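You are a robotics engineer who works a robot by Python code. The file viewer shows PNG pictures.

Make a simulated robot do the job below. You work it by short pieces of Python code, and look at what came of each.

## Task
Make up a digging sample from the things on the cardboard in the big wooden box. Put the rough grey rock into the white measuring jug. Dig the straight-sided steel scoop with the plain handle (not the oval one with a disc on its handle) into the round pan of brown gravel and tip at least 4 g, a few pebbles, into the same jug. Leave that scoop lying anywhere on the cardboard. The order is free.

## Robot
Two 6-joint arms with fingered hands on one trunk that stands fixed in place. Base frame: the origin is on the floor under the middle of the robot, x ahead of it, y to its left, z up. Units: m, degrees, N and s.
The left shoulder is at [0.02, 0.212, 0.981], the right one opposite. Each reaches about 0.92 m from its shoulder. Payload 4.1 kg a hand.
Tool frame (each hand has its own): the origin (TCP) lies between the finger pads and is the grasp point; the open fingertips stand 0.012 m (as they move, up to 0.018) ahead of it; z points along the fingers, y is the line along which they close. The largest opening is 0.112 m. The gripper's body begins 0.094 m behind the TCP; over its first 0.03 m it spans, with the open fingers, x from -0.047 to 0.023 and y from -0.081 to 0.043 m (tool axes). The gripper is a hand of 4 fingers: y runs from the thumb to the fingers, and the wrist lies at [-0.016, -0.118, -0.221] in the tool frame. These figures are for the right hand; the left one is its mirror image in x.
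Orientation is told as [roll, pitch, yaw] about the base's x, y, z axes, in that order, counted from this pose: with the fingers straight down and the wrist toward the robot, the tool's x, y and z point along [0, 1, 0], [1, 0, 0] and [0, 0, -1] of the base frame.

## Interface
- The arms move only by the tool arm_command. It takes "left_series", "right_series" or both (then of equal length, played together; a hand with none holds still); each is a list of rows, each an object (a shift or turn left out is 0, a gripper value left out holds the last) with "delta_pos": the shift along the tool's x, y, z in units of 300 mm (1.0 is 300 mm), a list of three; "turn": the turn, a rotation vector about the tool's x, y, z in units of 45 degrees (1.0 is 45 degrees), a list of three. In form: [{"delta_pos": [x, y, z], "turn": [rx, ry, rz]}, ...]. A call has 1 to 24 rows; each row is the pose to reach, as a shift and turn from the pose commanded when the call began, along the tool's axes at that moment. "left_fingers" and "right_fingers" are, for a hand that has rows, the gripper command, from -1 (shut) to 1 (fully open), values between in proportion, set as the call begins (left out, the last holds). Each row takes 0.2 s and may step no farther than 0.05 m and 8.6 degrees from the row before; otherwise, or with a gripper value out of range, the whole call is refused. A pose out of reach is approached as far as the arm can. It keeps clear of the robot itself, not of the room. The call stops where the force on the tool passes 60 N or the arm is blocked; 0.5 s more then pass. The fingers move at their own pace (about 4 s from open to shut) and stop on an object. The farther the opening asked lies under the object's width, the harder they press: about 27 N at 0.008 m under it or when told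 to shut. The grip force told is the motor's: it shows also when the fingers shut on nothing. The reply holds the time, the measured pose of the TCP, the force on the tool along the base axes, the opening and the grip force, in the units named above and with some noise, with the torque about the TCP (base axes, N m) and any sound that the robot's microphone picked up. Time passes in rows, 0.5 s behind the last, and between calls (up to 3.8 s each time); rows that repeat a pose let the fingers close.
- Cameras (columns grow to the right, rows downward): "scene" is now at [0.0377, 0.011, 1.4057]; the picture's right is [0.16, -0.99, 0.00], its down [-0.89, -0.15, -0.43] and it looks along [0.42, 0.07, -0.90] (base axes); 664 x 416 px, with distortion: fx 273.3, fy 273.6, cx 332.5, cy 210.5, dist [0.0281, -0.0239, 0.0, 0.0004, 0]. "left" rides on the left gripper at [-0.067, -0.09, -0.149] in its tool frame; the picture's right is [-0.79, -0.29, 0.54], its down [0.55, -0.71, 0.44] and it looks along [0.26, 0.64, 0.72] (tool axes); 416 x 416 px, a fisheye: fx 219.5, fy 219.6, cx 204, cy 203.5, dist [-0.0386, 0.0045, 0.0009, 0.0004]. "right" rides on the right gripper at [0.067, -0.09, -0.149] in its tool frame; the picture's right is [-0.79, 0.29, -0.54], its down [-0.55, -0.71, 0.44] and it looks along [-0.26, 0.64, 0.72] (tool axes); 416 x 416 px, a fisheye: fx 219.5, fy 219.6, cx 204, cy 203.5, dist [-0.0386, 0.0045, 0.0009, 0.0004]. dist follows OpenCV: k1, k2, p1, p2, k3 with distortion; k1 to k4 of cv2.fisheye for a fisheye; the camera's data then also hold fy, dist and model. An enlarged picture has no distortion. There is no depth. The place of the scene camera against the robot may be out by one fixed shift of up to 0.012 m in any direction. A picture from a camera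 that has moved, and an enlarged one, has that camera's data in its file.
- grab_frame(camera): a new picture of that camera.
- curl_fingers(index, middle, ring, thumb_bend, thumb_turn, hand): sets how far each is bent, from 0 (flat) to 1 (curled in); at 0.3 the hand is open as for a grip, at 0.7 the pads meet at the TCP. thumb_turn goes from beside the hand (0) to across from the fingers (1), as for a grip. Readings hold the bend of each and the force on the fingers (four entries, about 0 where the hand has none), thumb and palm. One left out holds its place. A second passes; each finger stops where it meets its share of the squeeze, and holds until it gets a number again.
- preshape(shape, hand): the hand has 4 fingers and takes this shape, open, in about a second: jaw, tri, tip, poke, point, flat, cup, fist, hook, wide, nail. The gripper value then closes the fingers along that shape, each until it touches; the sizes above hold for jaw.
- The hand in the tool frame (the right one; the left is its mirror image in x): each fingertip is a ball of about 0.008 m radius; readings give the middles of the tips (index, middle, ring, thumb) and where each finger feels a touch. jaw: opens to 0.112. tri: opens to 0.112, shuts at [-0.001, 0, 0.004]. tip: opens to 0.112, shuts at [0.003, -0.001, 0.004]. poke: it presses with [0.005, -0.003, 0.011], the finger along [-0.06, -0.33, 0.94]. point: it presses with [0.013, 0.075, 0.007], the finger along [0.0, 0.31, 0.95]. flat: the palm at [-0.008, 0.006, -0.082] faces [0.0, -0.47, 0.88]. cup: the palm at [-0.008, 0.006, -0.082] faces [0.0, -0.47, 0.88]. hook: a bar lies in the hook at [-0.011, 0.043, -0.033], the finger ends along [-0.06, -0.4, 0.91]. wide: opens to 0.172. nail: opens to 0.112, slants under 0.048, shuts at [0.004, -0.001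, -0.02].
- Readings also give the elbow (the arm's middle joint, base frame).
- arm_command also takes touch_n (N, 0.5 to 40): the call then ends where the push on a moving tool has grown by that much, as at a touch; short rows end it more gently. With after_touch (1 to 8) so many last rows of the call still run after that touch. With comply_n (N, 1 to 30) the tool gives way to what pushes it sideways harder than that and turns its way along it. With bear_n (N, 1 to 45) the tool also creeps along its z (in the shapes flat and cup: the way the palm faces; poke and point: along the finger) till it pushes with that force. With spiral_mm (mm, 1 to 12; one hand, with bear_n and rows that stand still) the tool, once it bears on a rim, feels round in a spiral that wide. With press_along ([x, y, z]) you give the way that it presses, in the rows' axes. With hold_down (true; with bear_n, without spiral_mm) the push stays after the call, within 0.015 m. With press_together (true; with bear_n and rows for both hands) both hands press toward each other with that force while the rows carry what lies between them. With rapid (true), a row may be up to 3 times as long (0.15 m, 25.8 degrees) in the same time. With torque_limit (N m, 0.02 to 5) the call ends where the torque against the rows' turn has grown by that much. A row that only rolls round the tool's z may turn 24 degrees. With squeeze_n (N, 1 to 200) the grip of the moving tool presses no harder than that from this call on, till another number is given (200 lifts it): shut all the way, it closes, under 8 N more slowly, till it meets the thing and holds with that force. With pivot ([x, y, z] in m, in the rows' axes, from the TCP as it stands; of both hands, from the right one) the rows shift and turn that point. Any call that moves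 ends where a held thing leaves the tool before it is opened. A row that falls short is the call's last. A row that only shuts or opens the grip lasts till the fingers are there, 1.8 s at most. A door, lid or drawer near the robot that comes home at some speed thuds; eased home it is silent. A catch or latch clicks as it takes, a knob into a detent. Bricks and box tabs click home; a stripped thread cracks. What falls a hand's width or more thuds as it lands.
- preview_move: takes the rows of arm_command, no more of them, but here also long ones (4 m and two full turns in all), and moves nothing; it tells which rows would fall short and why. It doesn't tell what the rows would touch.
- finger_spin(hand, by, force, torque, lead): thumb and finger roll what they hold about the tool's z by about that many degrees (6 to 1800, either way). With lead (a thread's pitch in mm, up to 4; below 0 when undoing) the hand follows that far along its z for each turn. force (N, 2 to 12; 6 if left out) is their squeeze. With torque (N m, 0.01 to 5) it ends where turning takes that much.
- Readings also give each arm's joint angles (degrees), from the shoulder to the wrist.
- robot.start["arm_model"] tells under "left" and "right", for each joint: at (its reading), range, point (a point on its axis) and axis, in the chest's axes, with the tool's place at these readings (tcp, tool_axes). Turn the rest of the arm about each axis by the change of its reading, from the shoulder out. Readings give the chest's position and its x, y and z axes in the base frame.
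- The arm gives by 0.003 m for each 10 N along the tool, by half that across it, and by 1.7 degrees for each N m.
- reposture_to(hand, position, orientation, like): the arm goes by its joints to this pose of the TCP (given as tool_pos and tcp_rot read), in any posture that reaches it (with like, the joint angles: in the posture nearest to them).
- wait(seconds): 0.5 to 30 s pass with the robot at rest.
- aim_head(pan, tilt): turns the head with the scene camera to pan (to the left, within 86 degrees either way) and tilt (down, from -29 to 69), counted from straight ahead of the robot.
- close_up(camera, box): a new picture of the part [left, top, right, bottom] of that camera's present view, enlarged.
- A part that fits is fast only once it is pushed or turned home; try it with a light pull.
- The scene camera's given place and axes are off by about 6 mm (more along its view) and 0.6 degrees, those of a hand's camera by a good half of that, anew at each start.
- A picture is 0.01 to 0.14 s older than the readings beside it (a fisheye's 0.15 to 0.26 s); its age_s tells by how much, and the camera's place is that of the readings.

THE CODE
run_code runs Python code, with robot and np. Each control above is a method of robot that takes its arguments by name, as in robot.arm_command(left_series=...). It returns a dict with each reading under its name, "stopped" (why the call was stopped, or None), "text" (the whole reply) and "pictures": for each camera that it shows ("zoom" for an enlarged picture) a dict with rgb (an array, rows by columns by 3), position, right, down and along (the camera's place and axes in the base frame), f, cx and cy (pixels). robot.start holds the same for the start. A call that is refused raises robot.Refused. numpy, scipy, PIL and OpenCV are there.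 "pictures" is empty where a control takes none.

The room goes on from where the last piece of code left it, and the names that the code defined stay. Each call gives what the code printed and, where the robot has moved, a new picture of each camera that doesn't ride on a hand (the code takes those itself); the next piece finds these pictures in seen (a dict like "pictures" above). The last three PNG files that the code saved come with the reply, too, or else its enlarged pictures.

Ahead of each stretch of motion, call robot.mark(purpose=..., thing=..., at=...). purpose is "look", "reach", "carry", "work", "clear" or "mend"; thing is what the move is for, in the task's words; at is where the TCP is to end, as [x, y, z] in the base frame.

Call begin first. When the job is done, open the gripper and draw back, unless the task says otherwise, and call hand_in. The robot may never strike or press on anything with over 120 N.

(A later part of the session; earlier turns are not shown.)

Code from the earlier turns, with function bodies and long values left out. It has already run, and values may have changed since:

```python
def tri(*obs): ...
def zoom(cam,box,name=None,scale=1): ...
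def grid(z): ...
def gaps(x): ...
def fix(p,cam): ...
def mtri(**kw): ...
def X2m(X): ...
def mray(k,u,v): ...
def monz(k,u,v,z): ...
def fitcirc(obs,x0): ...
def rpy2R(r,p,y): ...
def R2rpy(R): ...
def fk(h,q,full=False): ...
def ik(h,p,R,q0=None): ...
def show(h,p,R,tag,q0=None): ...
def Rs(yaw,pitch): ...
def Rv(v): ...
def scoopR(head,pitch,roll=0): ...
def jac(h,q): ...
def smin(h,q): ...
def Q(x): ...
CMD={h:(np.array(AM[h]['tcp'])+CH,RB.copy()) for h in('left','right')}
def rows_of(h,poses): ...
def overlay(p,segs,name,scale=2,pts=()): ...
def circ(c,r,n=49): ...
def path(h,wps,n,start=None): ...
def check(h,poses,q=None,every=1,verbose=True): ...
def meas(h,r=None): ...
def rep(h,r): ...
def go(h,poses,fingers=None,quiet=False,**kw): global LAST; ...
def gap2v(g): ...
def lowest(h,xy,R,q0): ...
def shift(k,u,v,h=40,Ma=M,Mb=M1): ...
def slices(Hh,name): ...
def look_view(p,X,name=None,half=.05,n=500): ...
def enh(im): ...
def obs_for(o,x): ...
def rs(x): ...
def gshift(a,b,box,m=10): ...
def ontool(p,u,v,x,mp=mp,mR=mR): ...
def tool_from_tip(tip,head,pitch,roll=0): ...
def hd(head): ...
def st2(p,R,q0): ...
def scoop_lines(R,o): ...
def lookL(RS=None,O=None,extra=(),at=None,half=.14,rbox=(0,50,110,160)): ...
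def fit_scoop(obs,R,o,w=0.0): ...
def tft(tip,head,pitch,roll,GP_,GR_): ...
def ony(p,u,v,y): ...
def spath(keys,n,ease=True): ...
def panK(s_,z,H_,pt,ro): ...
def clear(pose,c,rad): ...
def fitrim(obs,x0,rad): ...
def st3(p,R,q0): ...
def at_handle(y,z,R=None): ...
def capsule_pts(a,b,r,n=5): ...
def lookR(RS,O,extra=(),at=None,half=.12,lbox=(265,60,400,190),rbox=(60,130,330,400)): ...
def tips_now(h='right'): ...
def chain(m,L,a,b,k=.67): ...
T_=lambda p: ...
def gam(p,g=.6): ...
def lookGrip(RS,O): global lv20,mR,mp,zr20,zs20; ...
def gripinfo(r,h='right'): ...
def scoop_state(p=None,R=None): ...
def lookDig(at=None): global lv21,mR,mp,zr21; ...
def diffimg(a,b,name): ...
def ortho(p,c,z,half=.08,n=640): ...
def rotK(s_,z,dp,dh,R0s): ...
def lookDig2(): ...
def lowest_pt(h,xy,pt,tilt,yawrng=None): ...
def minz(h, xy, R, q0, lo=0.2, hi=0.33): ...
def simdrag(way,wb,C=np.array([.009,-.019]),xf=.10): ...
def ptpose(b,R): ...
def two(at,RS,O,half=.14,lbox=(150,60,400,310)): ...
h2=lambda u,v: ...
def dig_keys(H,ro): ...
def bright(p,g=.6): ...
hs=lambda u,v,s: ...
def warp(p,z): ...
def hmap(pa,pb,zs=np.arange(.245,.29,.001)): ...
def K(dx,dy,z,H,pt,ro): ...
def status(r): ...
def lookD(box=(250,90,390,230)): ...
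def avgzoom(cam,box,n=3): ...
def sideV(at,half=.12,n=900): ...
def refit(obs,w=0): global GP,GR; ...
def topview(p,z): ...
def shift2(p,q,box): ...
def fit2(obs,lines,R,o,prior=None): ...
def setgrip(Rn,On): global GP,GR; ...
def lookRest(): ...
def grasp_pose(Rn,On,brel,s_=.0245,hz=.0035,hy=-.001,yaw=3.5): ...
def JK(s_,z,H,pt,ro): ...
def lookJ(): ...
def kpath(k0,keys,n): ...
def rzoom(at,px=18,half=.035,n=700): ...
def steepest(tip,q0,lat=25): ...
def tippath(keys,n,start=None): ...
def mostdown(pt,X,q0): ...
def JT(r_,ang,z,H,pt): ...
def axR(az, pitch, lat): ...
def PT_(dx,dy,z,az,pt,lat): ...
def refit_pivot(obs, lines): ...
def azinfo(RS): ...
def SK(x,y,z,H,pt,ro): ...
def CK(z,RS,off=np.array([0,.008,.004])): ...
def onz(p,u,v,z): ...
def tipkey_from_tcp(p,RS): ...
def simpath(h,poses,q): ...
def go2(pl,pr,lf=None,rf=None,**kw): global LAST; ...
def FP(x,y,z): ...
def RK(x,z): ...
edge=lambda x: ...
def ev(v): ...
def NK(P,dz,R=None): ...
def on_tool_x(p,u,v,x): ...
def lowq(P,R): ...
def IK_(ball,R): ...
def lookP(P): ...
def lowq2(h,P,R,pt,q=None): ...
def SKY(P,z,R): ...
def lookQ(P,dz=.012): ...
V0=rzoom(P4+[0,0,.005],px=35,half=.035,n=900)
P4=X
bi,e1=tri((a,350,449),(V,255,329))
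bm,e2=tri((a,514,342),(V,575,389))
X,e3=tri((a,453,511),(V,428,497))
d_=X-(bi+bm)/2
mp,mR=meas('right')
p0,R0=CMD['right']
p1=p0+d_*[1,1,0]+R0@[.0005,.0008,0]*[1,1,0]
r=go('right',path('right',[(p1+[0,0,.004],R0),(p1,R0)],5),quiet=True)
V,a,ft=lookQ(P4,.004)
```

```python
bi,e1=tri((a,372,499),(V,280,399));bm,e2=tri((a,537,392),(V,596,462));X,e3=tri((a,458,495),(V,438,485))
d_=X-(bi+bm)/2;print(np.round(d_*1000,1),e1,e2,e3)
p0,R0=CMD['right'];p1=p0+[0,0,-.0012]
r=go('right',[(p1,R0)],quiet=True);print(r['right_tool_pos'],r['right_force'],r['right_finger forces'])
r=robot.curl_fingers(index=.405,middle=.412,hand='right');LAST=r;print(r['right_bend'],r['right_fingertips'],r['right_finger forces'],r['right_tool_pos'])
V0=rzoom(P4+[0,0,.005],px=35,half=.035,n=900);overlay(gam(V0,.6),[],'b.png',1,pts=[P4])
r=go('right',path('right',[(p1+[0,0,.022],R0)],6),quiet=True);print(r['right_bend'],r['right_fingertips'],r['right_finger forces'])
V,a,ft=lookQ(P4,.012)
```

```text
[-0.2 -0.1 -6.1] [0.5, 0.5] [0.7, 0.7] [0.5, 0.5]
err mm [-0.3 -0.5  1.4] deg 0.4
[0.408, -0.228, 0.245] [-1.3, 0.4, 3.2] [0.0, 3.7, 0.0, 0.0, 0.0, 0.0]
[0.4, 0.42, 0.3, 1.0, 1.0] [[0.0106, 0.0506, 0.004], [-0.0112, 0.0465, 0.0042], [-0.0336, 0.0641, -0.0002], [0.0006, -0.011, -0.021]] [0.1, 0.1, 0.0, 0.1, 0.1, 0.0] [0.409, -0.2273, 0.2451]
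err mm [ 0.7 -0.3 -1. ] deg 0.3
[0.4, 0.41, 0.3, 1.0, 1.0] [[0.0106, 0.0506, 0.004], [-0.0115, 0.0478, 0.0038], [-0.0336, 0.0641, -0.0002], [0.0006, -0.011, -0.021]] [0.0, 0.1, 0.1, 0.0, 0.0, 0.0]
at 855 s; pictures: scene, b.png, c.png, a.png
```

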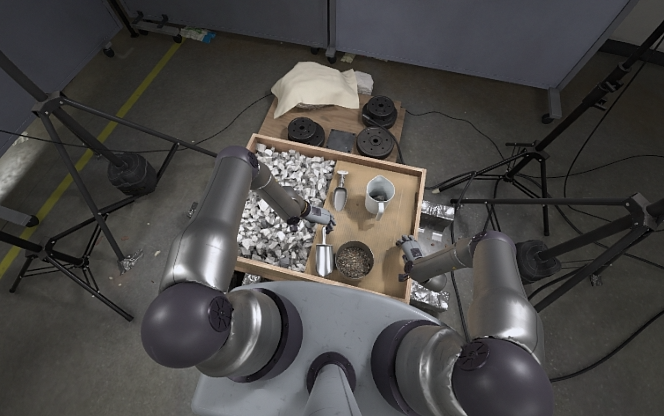

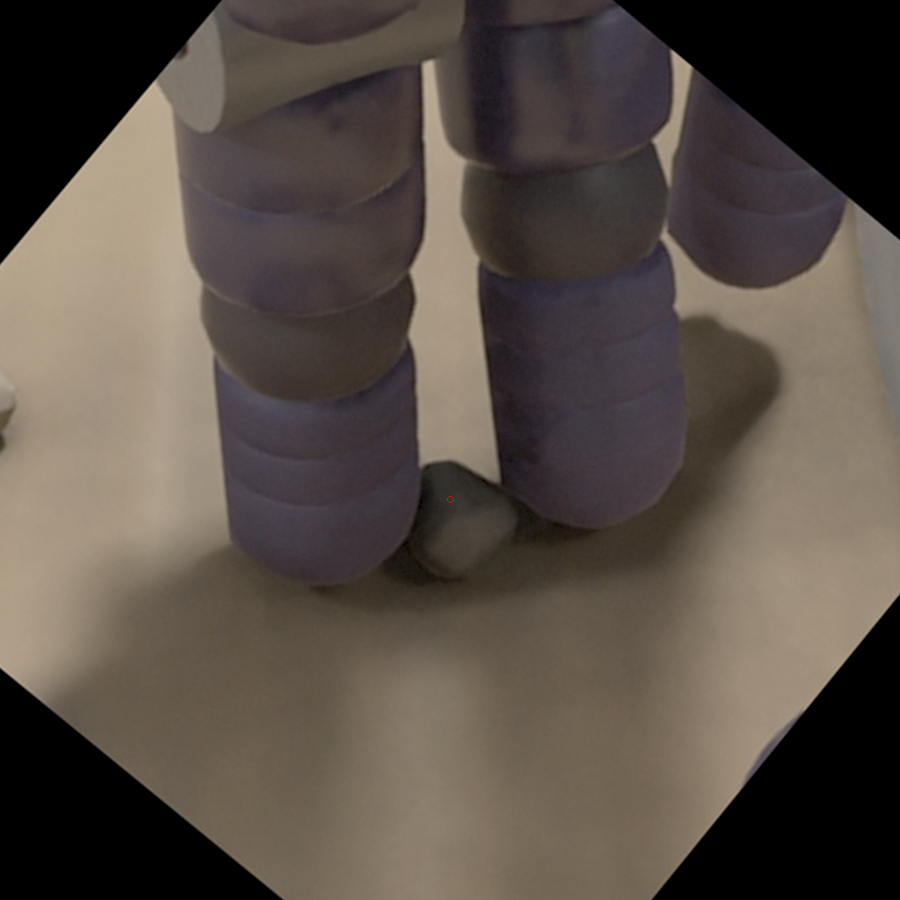

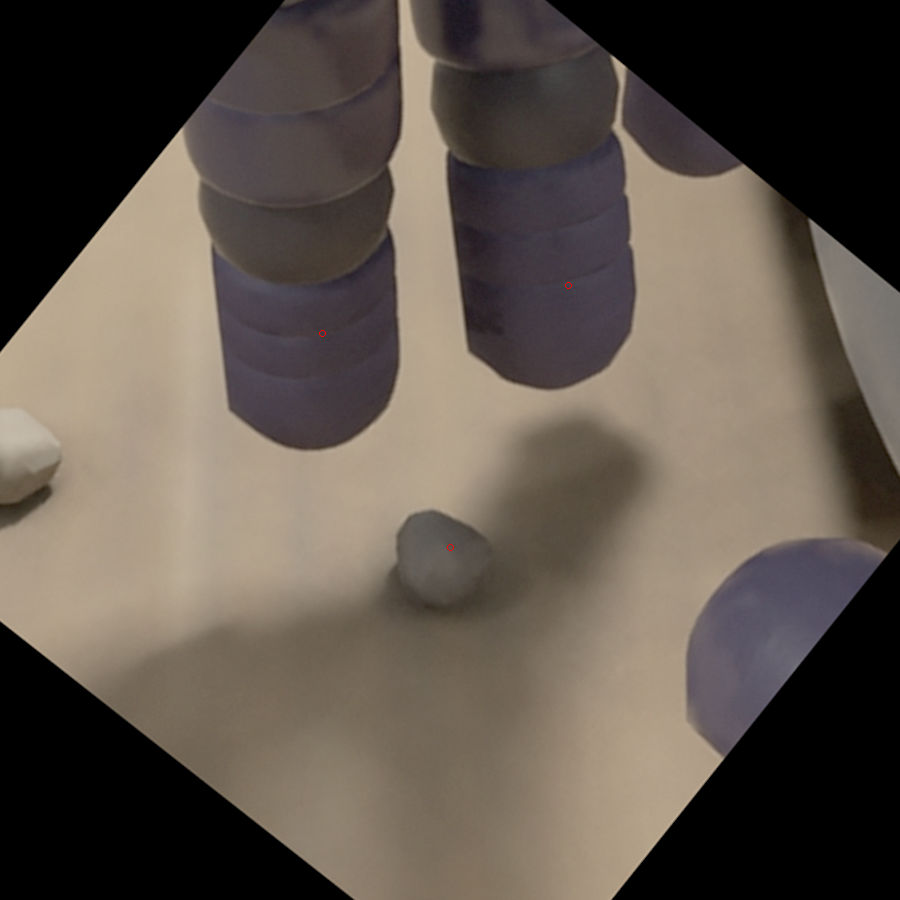

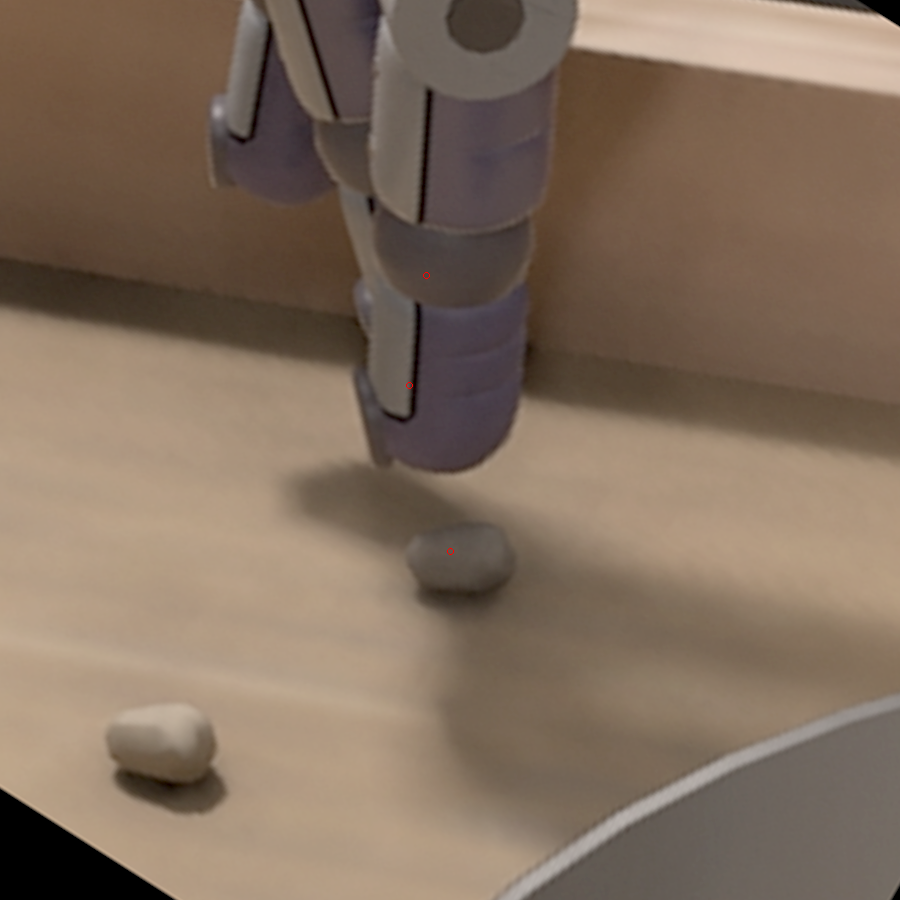

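```python
pR=np.array([.43,-.33,.52]);pL=np.array([.45,.27,.52])
pr=path('right',[(CMD['right'][0]+[0,-.004,.06],CMD['right'][1]),(pR,rpy2R(0,-5,28))],14)
pl=path('left',[(pL,rpy2R(3,-3,-55))],14)
check('right',pr,every=6);check('left',pl,every=3)
robot.mark(purpose='clear',thing='both hands, away from the box',at=[float(x) for x in pR])
r=go2(pl,pr,lf=1,rf=1);print(r['left_finger_gap'],r['right_finger_gap'])
S=fix(zoom('scene',[290,150,440,305]),'scene');overlay(gam(S,.8),[],'a.png',2)
S2=avgzoom('scene',[300,225,385,290],2);overlay(gam(S2,.8),[],'b.png',1.7)
Lz=fix(zoom('left',[200,150,416,366]),'left');overlay(gam(Lz,.7),[],'c.png',2.2)
```

```text
0 [ 0.408 -0.228  0.27 ] [ 0. -7. 18.] [ 35. 110.  80. -26. -51. -36.] e0.0 dq1 s-0.096 step 0.004 0.0
6 [ 0.412 -0.251  0.401] [-0. -7. 20.] [ 31.  89. 109. -21. -57. -40.] e0.0 dq5 s-0.108 step 0.029 0.9
12 [ 0.429 -0.327  0.517] [-0. -5. 28.] [ 35.  67. 120. -34. -42. -37.] e0.0 dq2 s-0.081 step 0.012 0.9
13 [ 0.43 -0.33  0.52] [ 0. -5. 28.] [ 35.  66. 120. -35. -41. -36.] e0.0 dq1 s-0.080 step 0.004 0.3
0 [0.425 0.136 0.345] [ -5.   4. -74.] [ 21.  98.  85. -77. -14. -17.] e0.0 dq1 s0.022 step 0.003 0.3
3 [0.43  0.161 0.378] [ -3.   3. -70.] [ 21.  92.  93. -64. -17. -28.] e0.0 dq5 s0.032 step 0.018 1.8
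6 [0.438 0.202 0.431] [ -1.   1. -65.] [ 24.  82. 103. -55. -22. -36.] e0.0 dq3 s0.043 step 0.024 2.3
9 [0.445 0.243 0.485] [  2.  -1. -59.] [ 27.  73. 111. -52. -26. -38.] e0.0 dq3 s0.050 step 0.021 2.1
12 [0.45  0.268 0.517] [  3.  -3. -55.] [ 29.  68. 115. -53. -28. -37.] e0.0 dq1 s0.053 step 0.009 0.9
13 [0.45 0.27 0.52] [  3.  -3. -55.] [ 29.  67. 115. -53. -28. -37.] e0.0 dq0 s0.053 step 0.003 0.3
left err mm [-1.4 -1.  -1.2] deg 0.9 F [-0.9, 0.4, 0.0]
right err mm [-2.6 -0.2 -0.6] deg 0.3 F [-1.2, 0.0, -0.1]
stopped None None
0.1064 0.1072
at 859 s; pictures: scene, a.png, b.png, c.png
```

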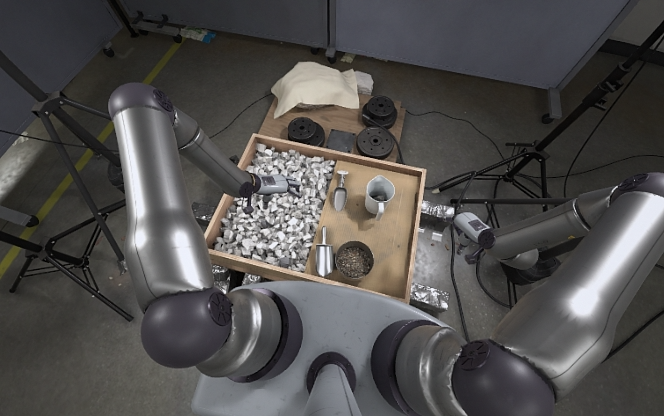

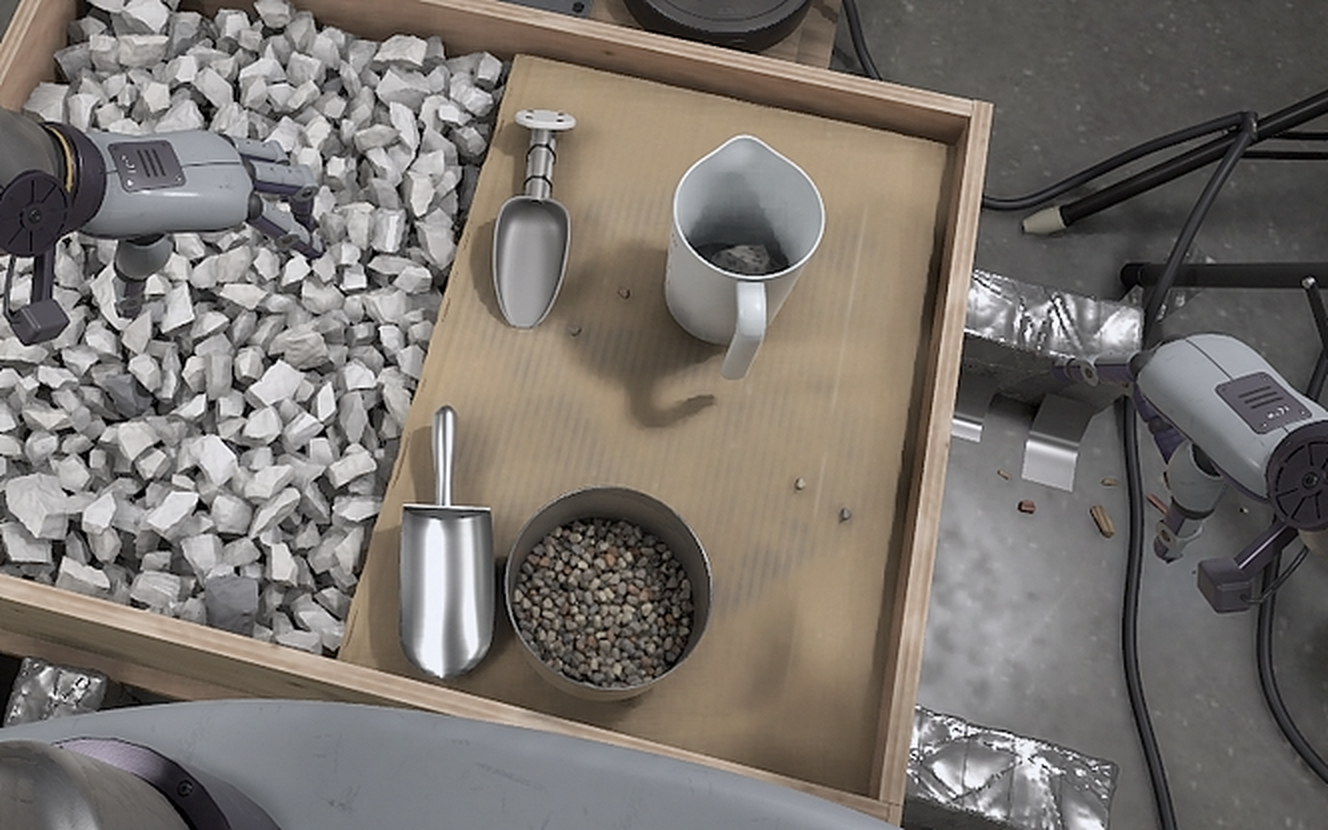

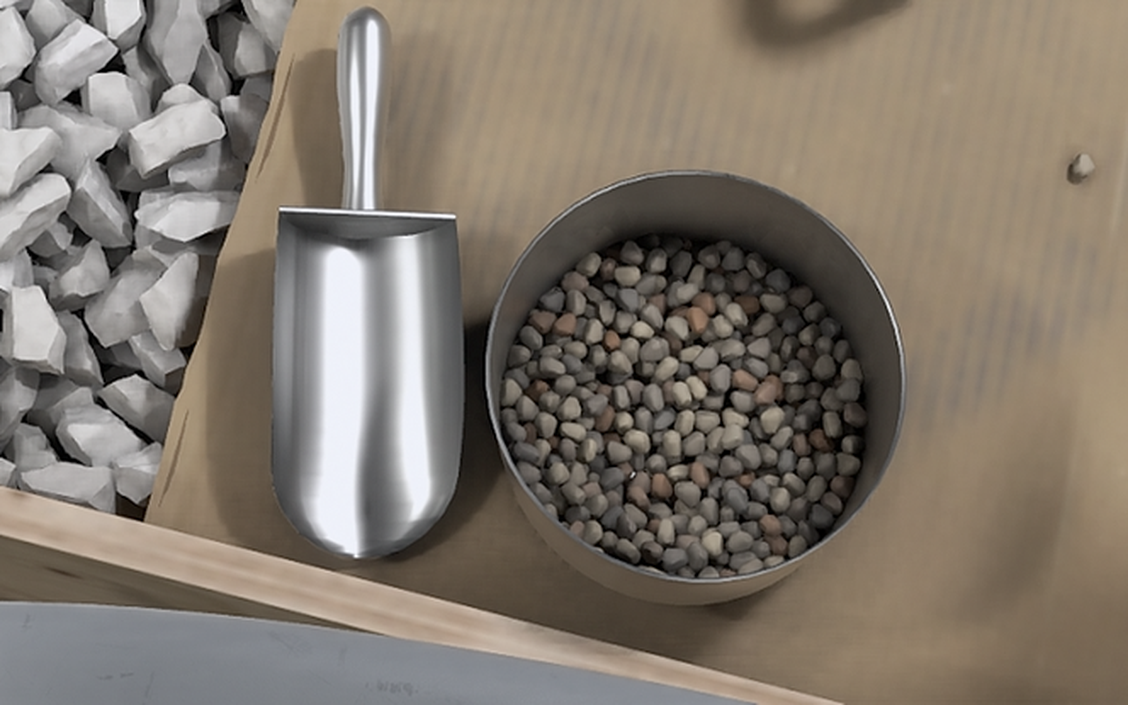

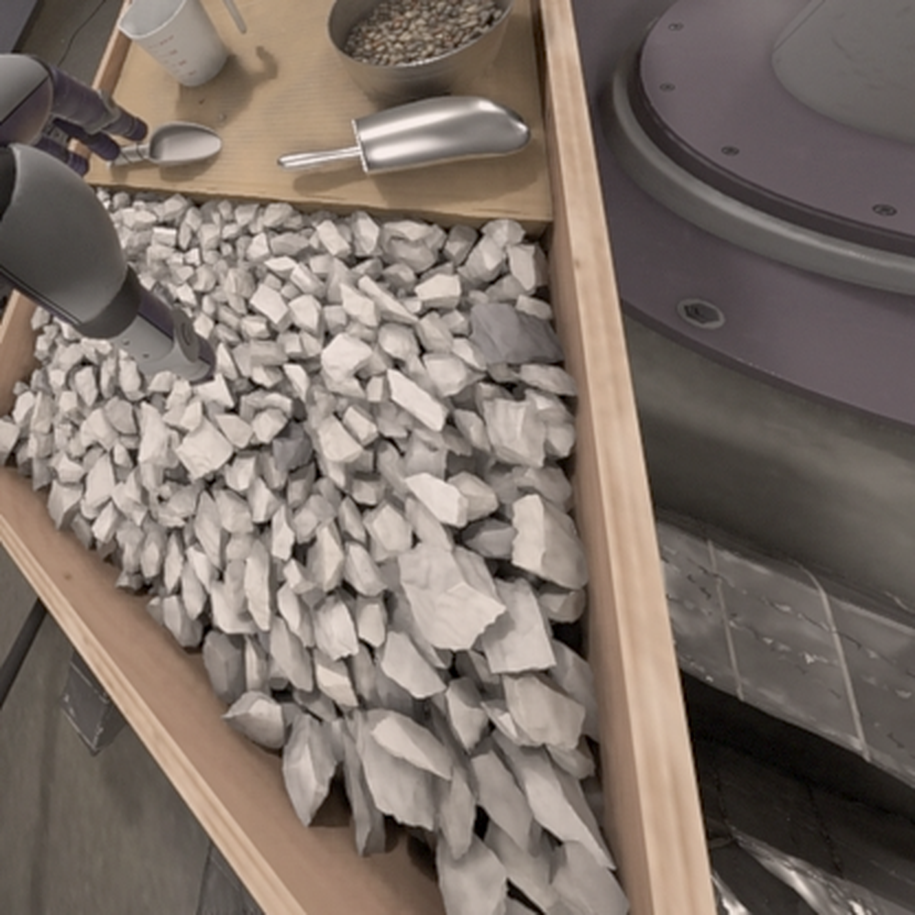

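Request:
hand_in()

```text
Handed in.
```

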